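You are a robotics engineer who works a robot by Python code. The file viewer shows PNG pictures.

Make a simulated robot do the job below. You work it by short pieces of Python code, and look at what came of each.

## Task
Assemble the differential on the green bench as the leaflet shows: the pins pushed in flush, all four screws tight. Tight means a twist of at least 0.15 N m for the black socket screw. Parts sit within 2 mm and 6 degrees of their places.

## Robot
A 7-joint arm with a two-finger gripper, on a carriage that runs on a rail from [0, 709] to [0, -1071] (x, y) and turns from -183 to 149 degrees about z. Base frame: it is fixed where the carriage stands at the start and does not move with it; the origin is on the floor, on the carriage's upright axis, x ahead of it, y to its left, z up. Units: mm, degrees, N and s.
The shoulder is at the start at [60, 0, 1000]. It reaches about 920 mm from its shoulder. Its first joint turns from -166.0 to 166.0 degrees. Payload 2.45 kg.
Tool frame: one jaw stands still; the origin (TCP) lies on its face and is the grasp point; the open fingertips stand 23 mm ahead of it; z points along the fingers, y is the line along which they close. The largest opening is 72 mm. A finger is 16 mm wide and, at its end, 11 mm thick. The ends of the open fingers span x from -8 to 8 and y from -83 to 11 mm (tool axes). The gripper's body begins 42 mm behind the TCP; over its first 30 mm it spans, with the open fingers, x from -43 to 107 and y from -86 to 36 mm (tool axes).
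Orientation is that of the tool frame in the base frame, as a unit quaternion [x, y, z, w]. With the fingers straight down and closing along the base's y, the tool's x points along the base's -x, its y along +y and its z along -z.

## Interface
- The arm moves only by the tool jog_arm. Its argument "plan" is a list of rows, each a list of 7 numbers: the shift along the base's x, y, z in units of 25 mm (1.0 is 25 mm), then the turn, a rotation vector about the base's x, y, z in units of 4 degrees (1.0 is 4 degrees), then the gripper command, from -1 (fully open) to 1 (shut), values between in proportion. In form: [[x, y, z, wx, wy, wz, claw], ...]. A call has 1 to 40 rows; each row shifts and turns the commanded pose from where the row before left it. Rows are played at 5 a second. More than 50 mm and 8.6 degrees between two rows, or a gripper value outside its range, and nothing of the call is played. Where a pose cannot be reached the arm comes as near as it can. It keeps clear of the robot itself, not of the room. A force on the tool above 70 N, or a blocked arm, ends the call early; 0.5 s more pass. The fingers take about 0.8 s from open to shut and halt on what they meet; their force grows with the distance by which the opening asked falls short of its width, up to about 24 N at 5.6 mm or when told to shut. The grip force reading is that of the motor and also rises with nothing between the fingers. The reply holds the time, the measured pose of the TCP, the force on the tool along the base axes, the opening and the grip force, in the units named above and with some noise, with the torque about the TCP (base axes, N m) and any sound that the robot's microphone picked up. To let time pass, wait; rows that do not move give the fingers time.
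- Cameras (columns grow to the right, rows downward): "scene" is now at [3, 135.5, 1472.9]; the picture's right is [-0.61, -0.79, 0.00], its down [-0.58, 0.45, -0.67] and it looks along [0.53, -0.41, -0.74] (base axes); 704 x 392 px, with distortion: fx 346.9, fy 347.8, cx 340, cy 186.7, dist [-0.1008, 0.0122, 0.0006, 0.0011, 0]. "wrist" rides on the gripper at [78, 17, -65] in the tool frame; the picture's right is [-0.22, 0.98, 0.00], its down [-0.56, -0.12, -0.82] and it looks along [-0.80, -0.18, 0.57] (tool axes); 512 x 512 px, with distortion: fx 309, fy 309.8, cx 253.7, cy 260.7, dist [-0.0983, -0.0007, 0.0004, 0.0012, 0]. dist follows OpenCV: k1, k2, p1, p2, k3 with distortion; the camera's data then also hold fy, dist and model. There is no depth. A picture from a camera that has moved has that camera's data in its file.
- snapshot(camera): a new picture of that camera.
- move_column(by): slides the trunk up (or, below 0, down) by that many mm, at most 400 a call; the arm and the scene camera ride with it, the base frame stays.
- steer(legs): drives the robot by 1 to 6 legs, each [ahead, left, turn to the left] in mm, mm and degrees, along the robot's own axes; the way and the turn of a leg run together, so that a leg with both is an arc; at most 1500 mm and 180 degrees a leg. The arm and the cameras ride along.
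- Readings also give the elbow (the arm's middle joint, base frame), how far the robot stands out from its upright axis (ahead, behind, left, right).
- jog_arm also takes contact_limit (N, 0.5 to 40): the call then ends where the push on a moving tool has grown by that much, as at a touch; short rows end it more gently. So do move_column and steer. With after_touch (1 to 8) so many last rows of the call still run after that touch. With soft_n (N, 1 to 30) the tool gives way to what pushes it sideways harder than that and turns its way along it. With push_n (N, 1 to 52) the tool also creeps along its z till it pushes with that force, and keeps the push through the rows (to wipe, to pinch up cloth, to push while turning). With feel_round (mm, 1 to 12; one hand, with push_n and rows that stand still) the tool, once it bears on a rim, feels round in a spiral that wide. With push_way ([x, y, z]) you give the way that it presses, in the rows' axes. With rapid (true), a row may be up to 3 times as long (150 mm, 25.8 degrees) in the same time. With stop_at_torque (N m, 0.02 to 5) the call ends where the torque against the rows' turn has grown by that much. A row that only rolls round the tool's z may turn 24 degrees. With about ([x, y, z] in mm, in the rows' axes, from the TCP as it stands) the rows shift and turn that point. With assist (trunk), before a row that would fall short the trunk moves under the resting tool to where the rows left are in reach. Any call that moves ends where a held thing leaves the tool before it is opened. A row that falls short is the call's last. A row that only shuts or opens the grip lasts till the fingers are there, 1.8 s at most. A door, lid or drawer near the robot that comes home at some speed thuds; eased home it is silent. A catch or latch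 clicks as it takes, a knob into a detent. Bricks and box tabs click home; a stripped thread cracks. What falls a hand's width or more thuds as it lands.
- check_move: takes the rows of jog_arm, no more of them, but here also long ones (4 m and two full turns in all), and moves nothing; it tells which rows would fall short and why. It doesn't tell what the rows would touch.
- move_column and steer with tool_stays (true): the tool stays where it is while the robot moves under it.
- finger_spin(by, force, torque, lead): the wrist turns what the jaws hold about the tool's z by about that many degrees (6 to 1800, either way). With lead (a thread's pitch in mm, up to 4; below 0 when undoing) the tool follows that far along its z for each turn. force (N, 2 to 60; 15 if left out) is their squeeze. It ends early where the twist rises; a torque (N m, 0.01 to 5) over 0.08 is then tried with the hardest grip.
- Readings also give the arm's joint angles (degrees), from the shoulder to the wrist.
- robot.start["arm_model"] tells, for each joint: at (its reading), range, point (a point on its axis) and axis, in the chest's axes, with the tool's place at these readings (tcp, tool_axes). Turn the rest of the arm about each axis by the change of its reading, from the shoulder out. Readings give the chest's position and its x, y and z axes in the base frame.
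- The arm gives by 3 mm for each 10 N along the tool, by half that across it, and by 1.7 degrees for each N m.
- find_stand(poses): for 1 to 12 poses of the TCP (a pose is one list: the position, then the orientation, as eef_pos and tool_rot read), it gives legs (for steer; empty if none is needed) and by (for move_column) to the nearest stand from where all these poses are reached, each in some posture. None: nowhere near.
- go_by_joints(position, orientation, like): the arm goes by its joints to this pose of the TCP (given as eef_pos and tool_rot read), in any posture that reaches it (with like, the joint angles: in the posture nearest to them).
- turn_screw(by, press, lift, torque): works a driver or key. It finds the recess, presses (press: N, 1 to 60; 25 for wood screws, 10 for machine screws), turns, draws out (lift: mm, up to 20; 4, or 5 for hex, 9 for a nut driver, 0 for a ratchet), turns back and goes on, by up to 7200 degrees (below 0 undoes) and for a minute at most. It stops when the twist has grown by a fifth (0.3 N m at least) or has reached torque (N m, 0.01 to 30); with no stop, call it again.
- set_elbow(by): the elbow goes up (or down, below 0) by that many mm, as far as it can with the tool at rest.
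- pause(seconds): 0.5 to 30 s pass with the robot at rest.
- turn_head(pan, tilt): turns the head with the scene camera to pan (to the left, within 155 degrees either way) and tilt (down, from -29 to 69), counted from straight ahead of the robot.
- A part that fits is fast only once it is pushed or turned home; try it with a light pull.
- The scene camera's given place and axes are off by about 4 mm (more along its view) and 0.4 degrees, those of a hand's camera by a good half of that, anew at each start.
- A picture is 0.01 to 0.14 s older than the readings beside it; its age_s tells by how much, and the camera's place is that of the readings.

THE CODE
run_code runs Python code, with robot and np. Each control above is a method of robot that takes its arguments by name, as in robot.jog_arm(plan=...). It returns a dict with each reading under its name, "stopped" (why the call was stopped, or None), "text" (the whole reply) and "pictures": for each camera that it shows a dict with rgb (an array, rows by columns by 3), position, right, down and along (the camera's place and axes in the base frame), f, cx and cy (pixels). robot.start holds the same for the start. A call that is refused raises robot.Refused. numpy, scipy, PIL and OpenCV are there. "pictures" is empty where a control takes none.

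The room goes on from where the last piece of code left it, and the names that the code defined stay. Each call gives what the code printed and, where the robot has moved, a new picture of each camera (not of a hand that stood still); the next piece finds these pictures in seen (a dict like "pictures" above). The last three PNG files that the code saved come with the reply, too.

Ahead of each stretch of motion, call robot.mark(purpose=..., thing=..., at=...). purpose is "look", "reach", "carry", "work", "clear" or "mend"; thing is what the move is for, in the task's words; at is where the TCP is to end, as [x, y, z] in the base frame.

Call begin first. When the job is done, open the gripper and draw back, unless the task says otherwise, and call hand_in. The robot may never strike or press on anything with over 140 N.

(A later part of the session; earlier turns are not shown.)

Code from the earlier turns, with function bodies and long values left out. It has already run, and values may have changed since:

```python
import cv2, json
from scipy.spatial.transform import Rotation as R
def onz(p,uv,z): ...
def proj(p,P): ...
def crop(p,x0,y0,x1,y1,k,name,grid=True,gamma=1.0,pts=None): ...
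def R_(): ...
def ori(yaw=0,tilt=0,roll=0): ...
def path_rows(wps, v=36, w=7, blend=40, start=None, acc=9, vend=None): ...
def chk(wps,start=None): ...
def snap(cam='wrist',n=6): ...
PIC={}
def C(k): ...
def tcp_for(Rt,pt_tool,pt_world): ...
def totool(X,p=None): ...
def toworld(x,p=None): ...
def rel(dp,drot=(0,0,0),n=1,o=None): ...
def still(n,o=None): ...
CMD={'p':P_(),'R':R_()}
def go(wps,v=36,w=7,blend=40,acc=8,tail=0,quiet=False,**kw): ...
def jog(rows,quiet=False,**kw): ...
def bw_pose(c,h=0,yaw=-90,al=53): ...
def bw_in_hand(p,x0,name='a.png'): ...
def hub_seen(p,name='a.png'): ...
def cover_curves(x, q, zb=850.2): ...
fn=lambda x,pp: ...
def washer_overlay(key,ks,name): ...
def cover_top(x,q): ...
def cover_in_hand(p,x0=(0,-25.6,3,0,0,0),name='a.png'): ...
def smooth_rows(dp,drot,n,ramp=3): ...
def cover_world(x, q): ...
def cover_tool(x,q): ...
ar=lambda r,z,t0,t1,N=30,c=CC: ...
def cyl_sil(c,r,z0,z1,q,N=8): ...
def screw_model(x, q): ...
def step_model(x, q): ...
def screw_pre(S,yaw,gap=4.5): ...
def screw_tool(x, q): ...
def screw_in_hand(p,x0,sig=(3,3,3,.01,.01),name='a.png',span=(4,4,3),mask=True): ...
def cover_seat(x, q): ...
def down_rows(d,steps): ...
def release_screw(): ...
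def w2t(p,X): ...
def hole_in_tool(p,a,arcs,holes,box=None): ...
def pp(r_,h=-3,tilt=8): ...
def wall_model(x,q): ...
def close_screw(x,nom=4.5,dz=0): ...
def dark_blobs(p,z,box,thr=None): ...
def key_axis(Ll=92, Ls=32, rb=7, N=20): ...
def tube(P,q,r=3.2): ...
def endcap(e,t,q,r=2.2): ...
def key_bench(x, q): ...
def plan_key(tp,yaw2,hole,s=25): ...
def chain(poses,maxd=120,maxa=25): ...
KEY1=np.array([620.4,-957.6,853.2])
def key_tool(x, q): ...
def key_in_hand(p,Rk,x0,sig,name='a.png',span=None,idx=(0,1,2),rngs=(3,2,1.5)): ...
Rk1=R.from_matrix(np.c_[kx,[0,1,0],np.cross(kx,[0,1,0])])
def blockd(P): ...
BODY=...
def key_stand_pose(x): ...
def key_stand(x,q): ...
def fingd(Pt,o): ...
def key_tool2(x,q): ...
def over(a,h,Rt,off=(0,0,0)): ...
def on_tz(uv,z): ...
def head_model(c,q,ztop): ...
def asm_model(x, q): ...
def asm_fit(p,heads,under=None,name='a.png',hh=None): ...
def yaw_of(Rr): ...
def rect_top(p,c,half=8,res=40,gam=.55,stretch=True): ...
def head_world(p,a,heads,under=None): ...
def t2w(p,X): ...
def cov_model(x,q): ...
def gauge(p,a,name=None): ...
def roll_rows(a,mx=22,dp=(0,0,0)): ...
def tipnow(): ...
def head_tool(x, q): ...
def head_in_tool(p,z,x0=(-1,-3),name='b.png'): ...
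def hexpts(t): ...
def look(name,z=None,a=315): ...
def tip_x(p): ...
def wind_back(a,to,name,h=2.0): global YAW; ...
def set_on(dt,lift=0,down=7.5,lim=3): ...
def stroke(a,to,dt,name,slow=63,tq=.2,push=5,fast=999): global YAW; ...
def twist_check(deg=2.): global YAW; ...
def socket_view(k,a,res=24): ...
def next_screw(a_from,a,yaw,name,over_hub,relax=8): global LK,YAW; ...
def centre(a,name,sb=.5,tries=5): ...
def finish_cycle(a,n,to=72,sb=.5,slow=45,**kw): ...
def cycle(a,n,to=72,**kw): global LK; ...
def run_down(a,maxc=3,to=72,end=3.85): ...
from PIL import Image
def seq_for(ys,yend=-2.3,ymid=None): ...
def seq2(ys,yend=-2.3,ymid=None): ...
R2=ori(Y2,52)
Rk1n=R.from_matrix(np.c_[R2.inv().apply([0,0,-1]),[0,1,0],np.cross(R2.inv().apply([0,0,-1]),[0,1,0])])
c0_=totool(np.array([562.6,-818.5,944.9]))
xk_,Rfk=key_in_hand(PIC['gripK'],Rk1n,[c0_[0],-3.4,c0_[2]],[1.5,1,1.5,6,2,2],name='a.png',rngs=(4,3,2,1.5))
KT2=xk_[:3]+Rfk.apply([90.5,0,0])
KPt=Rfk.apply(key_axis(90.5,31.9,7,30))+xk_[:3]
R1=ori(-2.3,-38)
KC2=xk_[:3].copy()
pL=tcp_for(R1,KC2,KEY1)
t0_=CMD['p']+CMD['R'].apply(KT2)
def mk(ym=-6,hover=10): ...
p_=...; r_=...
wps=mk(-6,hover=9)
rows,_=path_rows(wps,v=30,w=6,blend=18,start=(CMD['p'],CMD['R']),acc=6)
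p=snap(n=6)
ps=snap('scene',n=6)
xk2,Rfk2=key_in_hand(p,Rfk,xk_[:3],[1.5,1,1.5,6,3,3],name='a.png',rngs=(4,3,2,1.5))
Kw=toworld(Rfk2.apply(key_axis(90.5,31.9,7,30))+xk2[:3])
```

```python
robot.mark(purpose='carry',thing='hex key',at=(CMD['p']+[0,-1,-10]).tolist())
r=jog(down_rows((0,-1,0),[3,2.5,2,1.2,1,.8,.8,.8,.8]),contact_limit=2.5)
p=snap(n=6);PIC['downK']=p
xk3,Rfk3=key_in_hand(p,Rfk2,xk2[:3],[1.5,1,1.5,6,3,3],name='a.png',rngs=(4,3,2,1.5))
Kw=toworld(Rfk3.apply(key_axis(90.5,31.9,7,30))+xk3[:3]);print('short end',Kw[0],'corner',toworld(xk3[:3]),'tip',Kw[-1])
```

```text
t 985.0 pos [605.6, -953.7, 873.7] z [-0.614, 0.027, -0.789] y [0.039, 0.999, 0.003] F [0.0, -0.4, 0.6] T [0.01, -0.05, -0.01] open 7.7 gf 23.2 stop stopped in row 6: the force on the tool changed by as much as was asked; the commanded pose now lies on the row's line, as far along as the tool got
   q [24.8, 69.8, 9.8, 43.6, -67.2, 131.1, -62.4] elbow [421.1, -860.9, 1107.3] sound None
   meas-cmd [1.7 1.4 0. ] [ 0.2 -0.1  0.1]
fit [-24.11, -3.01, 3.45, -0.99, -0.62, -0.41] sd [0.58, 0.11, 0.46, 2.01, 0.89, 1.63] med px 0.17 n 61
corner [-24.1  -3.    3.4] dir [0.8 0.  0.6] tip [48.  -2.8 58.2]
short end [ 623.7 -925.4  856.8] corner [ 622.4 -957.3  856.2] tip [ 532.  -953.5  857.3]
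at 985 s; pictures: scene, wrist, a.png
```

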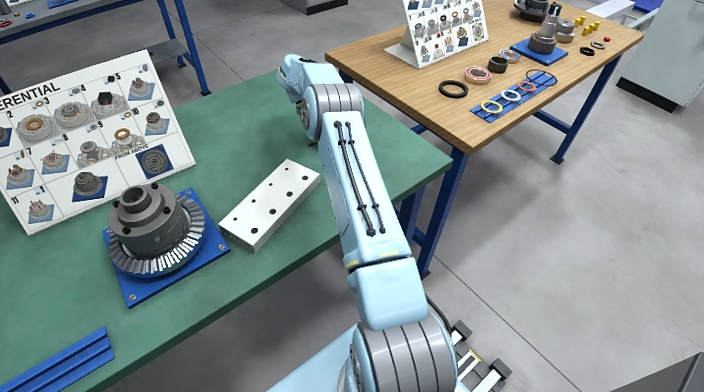

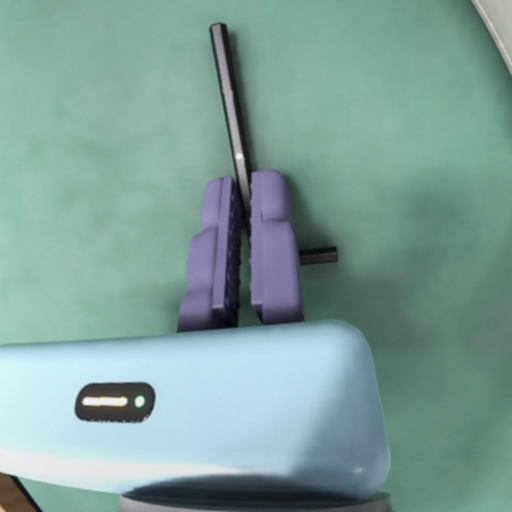

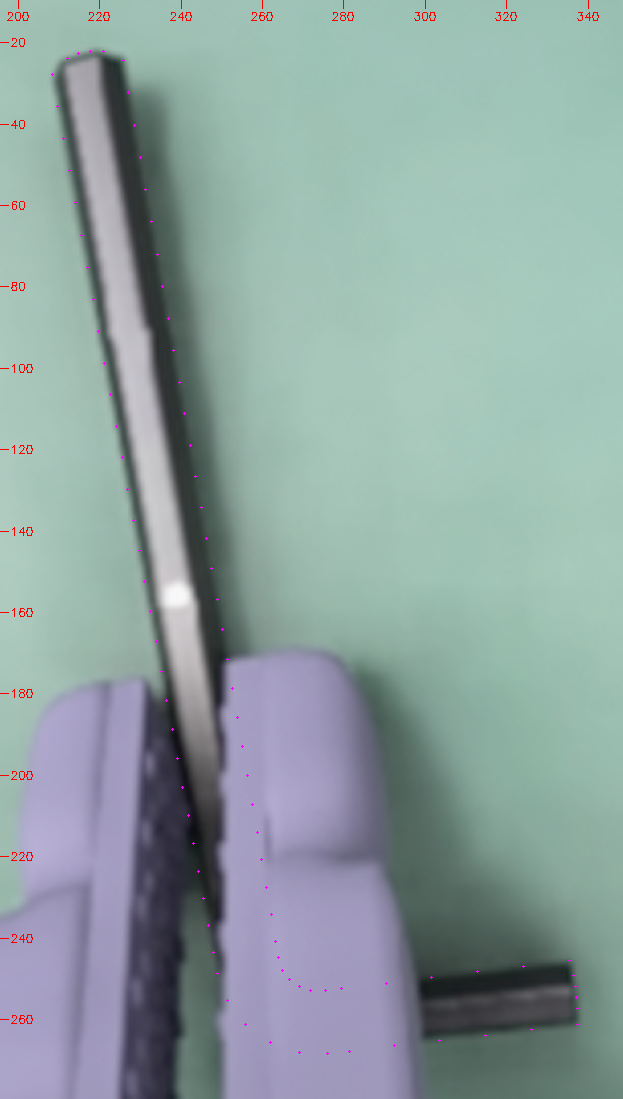

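```python
p0=CMD['p'].copy();yv=CMD['R'].apply([0,1,0])
pEnd=np.array([545,-935,1040.])
wps=[(p0+yv*4+[0,0,40],CMD['R'],30),(pEnd,ori(-2.3,-8),72)]
robot.mark(purpose='clear',thing='hex key',at=pEnd.tolist())
r=jog(rel((0,0,0),o=13)+rel(yv*2+[0,0,.5],o=20))
if not r['stopped']:
    print(chk(wps))
    r=go(wps,v=30,tail=1)
p=snap(n=6);PIC['end']=p;ps=snap('scene',n=8);PIC['ends']=ps
Image.fromarray(ps['rgb']).resize((1408,784),Image.LANCZOS).save('a.png')
crop(ps,90,165,250,315,7,'b.png',grid=False,gamma=.8)
```

```text
t 986.1 pos [605.2, -950.1, 873.7] z [-0.618, 0.026, -0.786] y [0.037, 0.999, 0.004] F [-1.4, 0.2, 0.6] T [0.0, -0.01, -0.02] open 20.0 gf 0.0 stop None
   q [24.7, 69.5, 10.0, 44.3, -66.9, 130.7, -61.7] elbow [419.4, -856.8, 1109.2] sound None
   meas-cmd [ 1.2  3.  -0.5] [0.2 0.2 0.2]
every row is in reach
t 988.4 pos [548.3, -931.7, 1041.3] z [-0.142, 0.006, -0.99] y [0.034, 0.999, 0.002] F [0.8, -0.1, 1.2] T [-0.03, 0.04, 0.02] open 72.0 gf 0.0 stop None
   q [39.9, 35.1, 24.9, 81.4, -43.0, 89.1, -36.6] elbow [270.7, -853.3, 1311.9] sound None
   meas-cmd [3.3 3.3 1.3] [0.1 0.1 0.3]
at 988 s; pictures: scene, wrist, a.png, b.png
```

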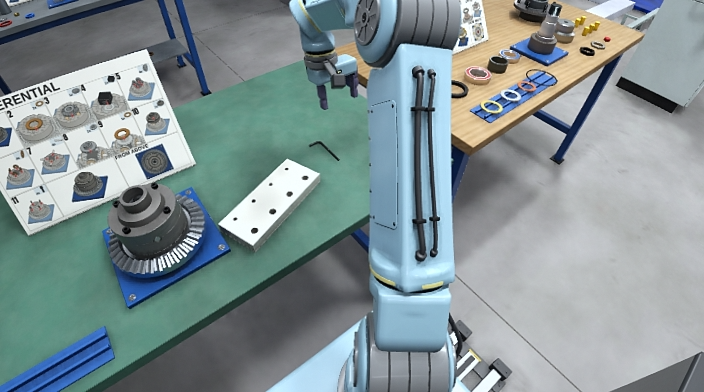

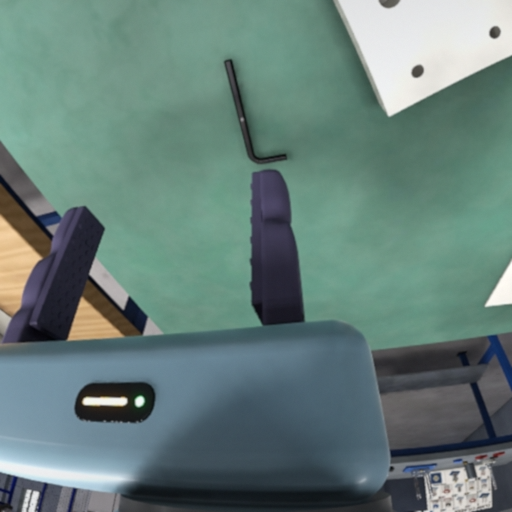

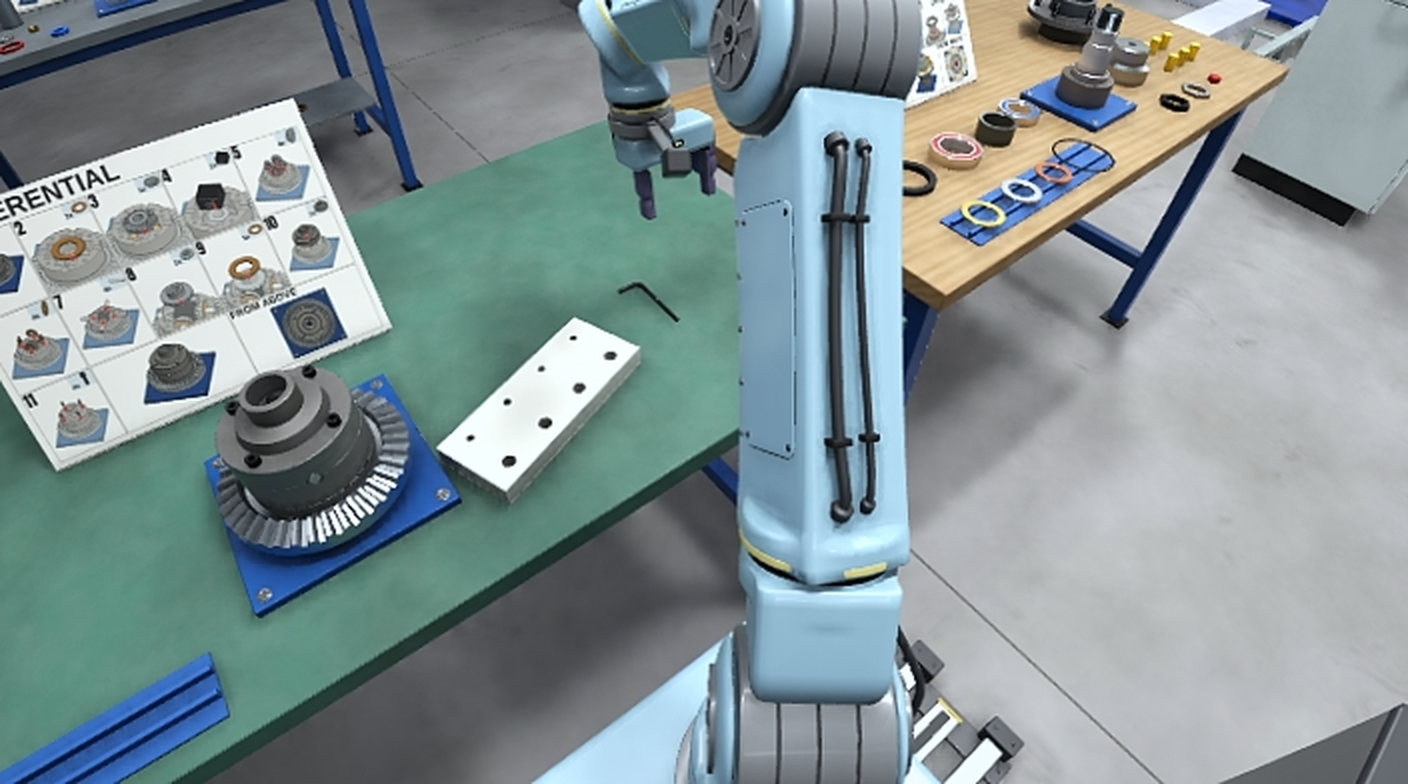

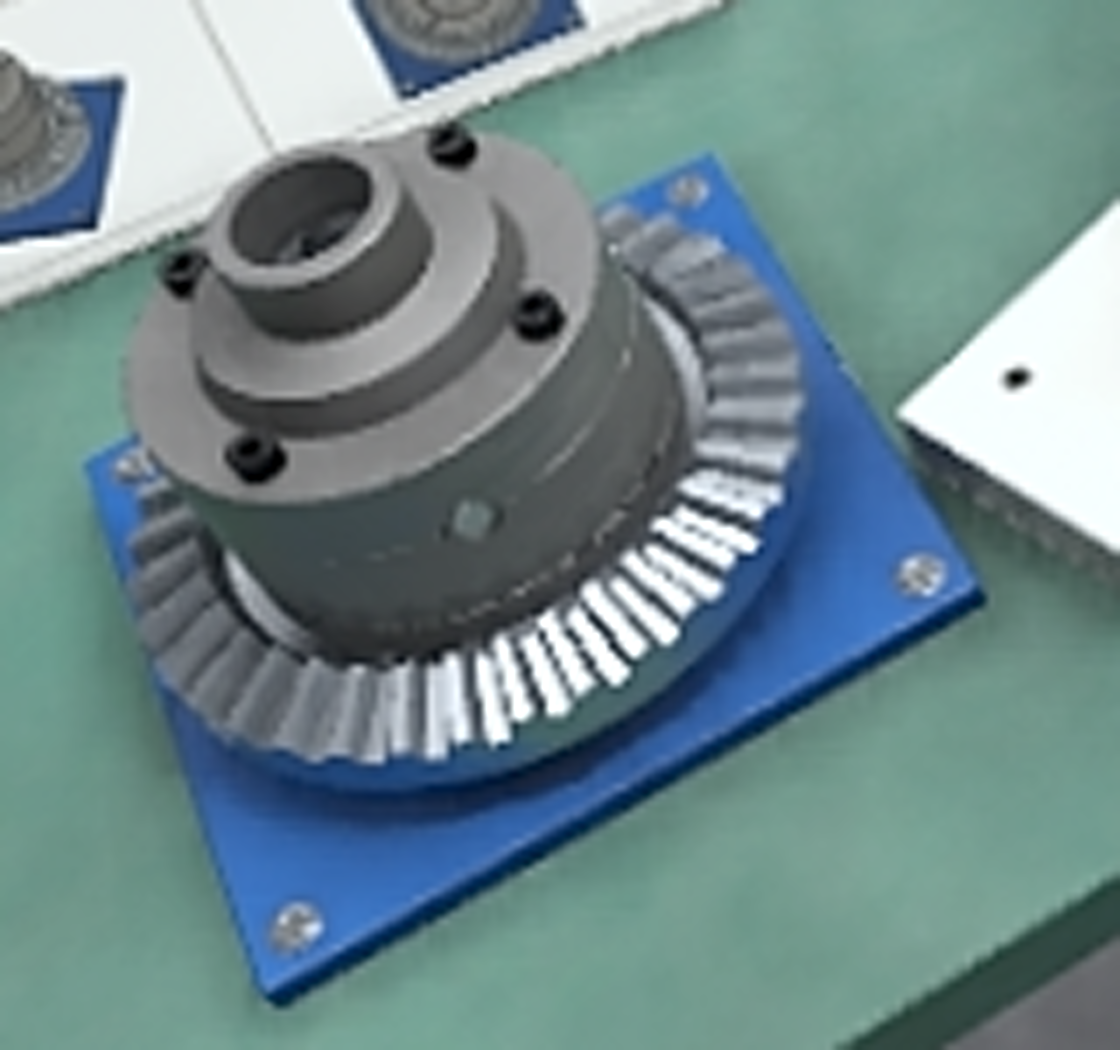

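```python
c=C(PIC['end'])
tipw=onz(c,np.array([228,61.5]),853.2);se=onz(c,np.array([286,157]),853.2);co=onz(c,np.array([252.5,161]),853.2)
print('tip',tipw,'corner',co,'short end',se,'dir',np.degrees(np.arctan2(*(tipw-co)[1::-1])),'orig',KEY1,177.85)
S=robot.start['pictures']['scene']
Image.fromarray(S['rgb']).resize((1408,784),Image.LANCZOS).save('a.png')
# start picture's bench plane warped into the final view
ce=PIC['ends']
uu,vv=np.meshgrid(np.arange(0,704,.5),np.arange(0,392,.5))
Pw=onz(ce,np.c_[uu.ravel(),vv.ravel()],853.)
uv=proj(S,Pw).astype(np.float32).reshape(uu.shape+(2,))
wp=cv2.remap(S['rgb'],uv[...,0],uv[...,1],cv2.INTER_CUBIC)
fin=cv2.resize(ce['rgb'],(1408,784),interpolation=cv2.INTER_CUBIC)
Image.fromarray((wp*.5+fin*.5).astype(np.uint8)).save('b.png')
```

```text
tip [ 531.9 -953.9  853.2] corner [ 620.4 -957.3  853.2] short end [ 623.7 -925.5  853.2] dir 177.83248378061552 orig [ 620.4 -957.6  853.2] 177.85
at 988 s; pictures: a.png, b.png
```

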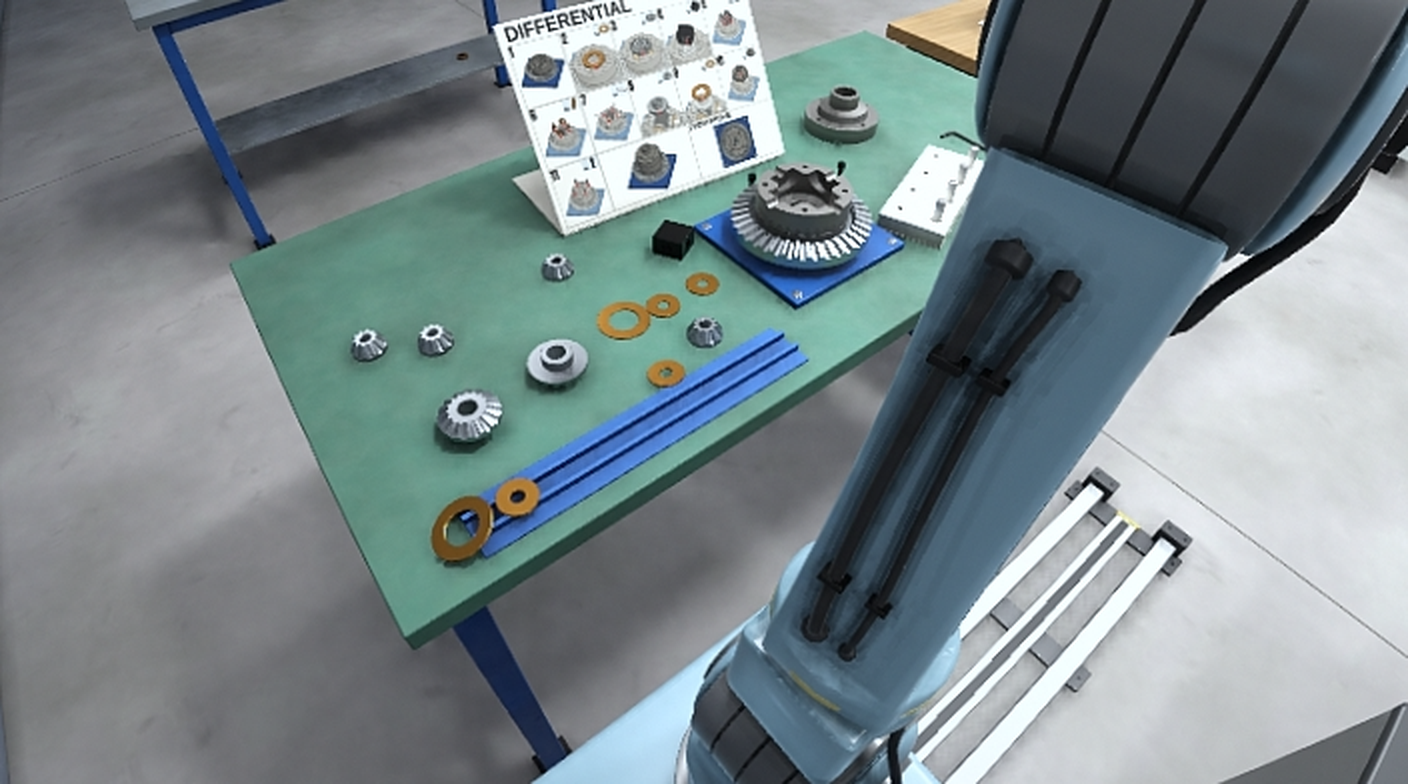

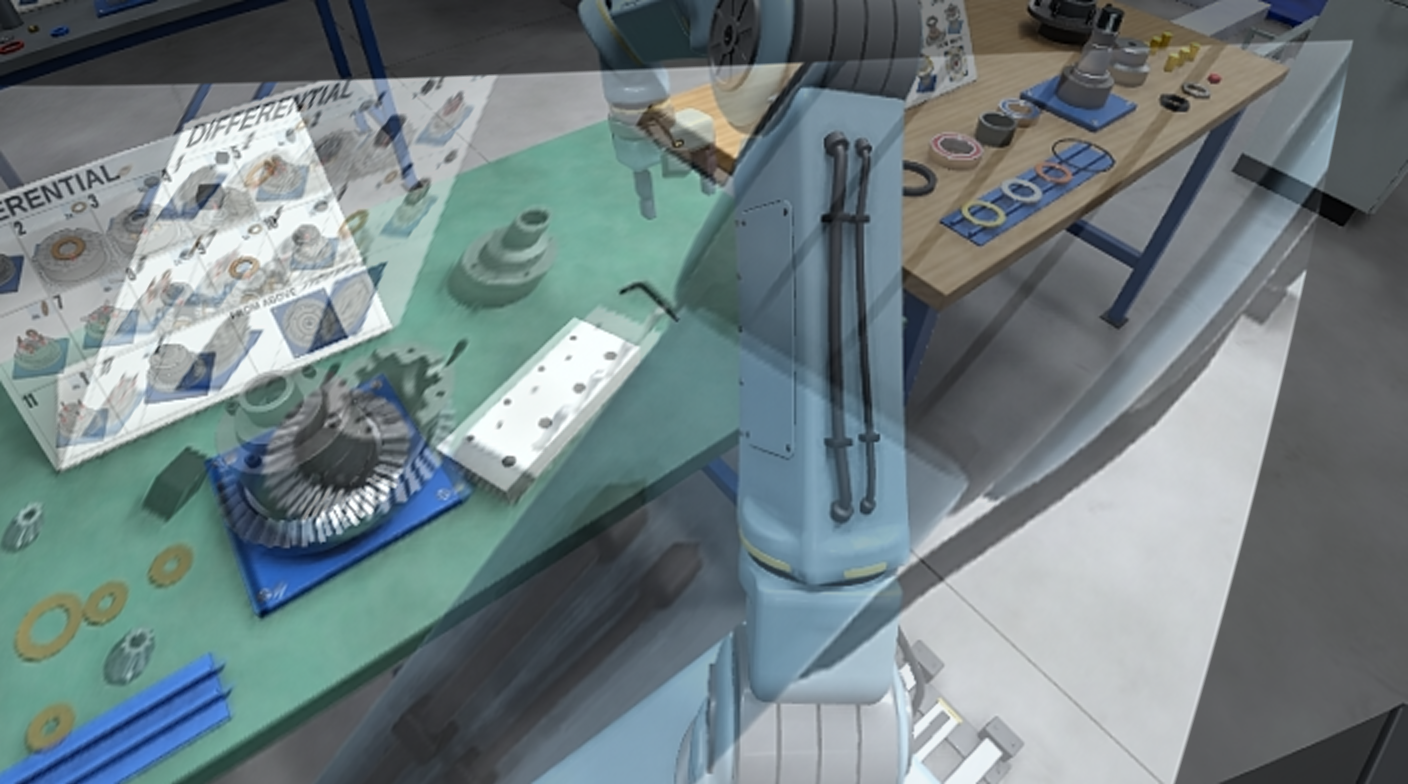

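Request:
hand_in()

```text
Handed in.
```

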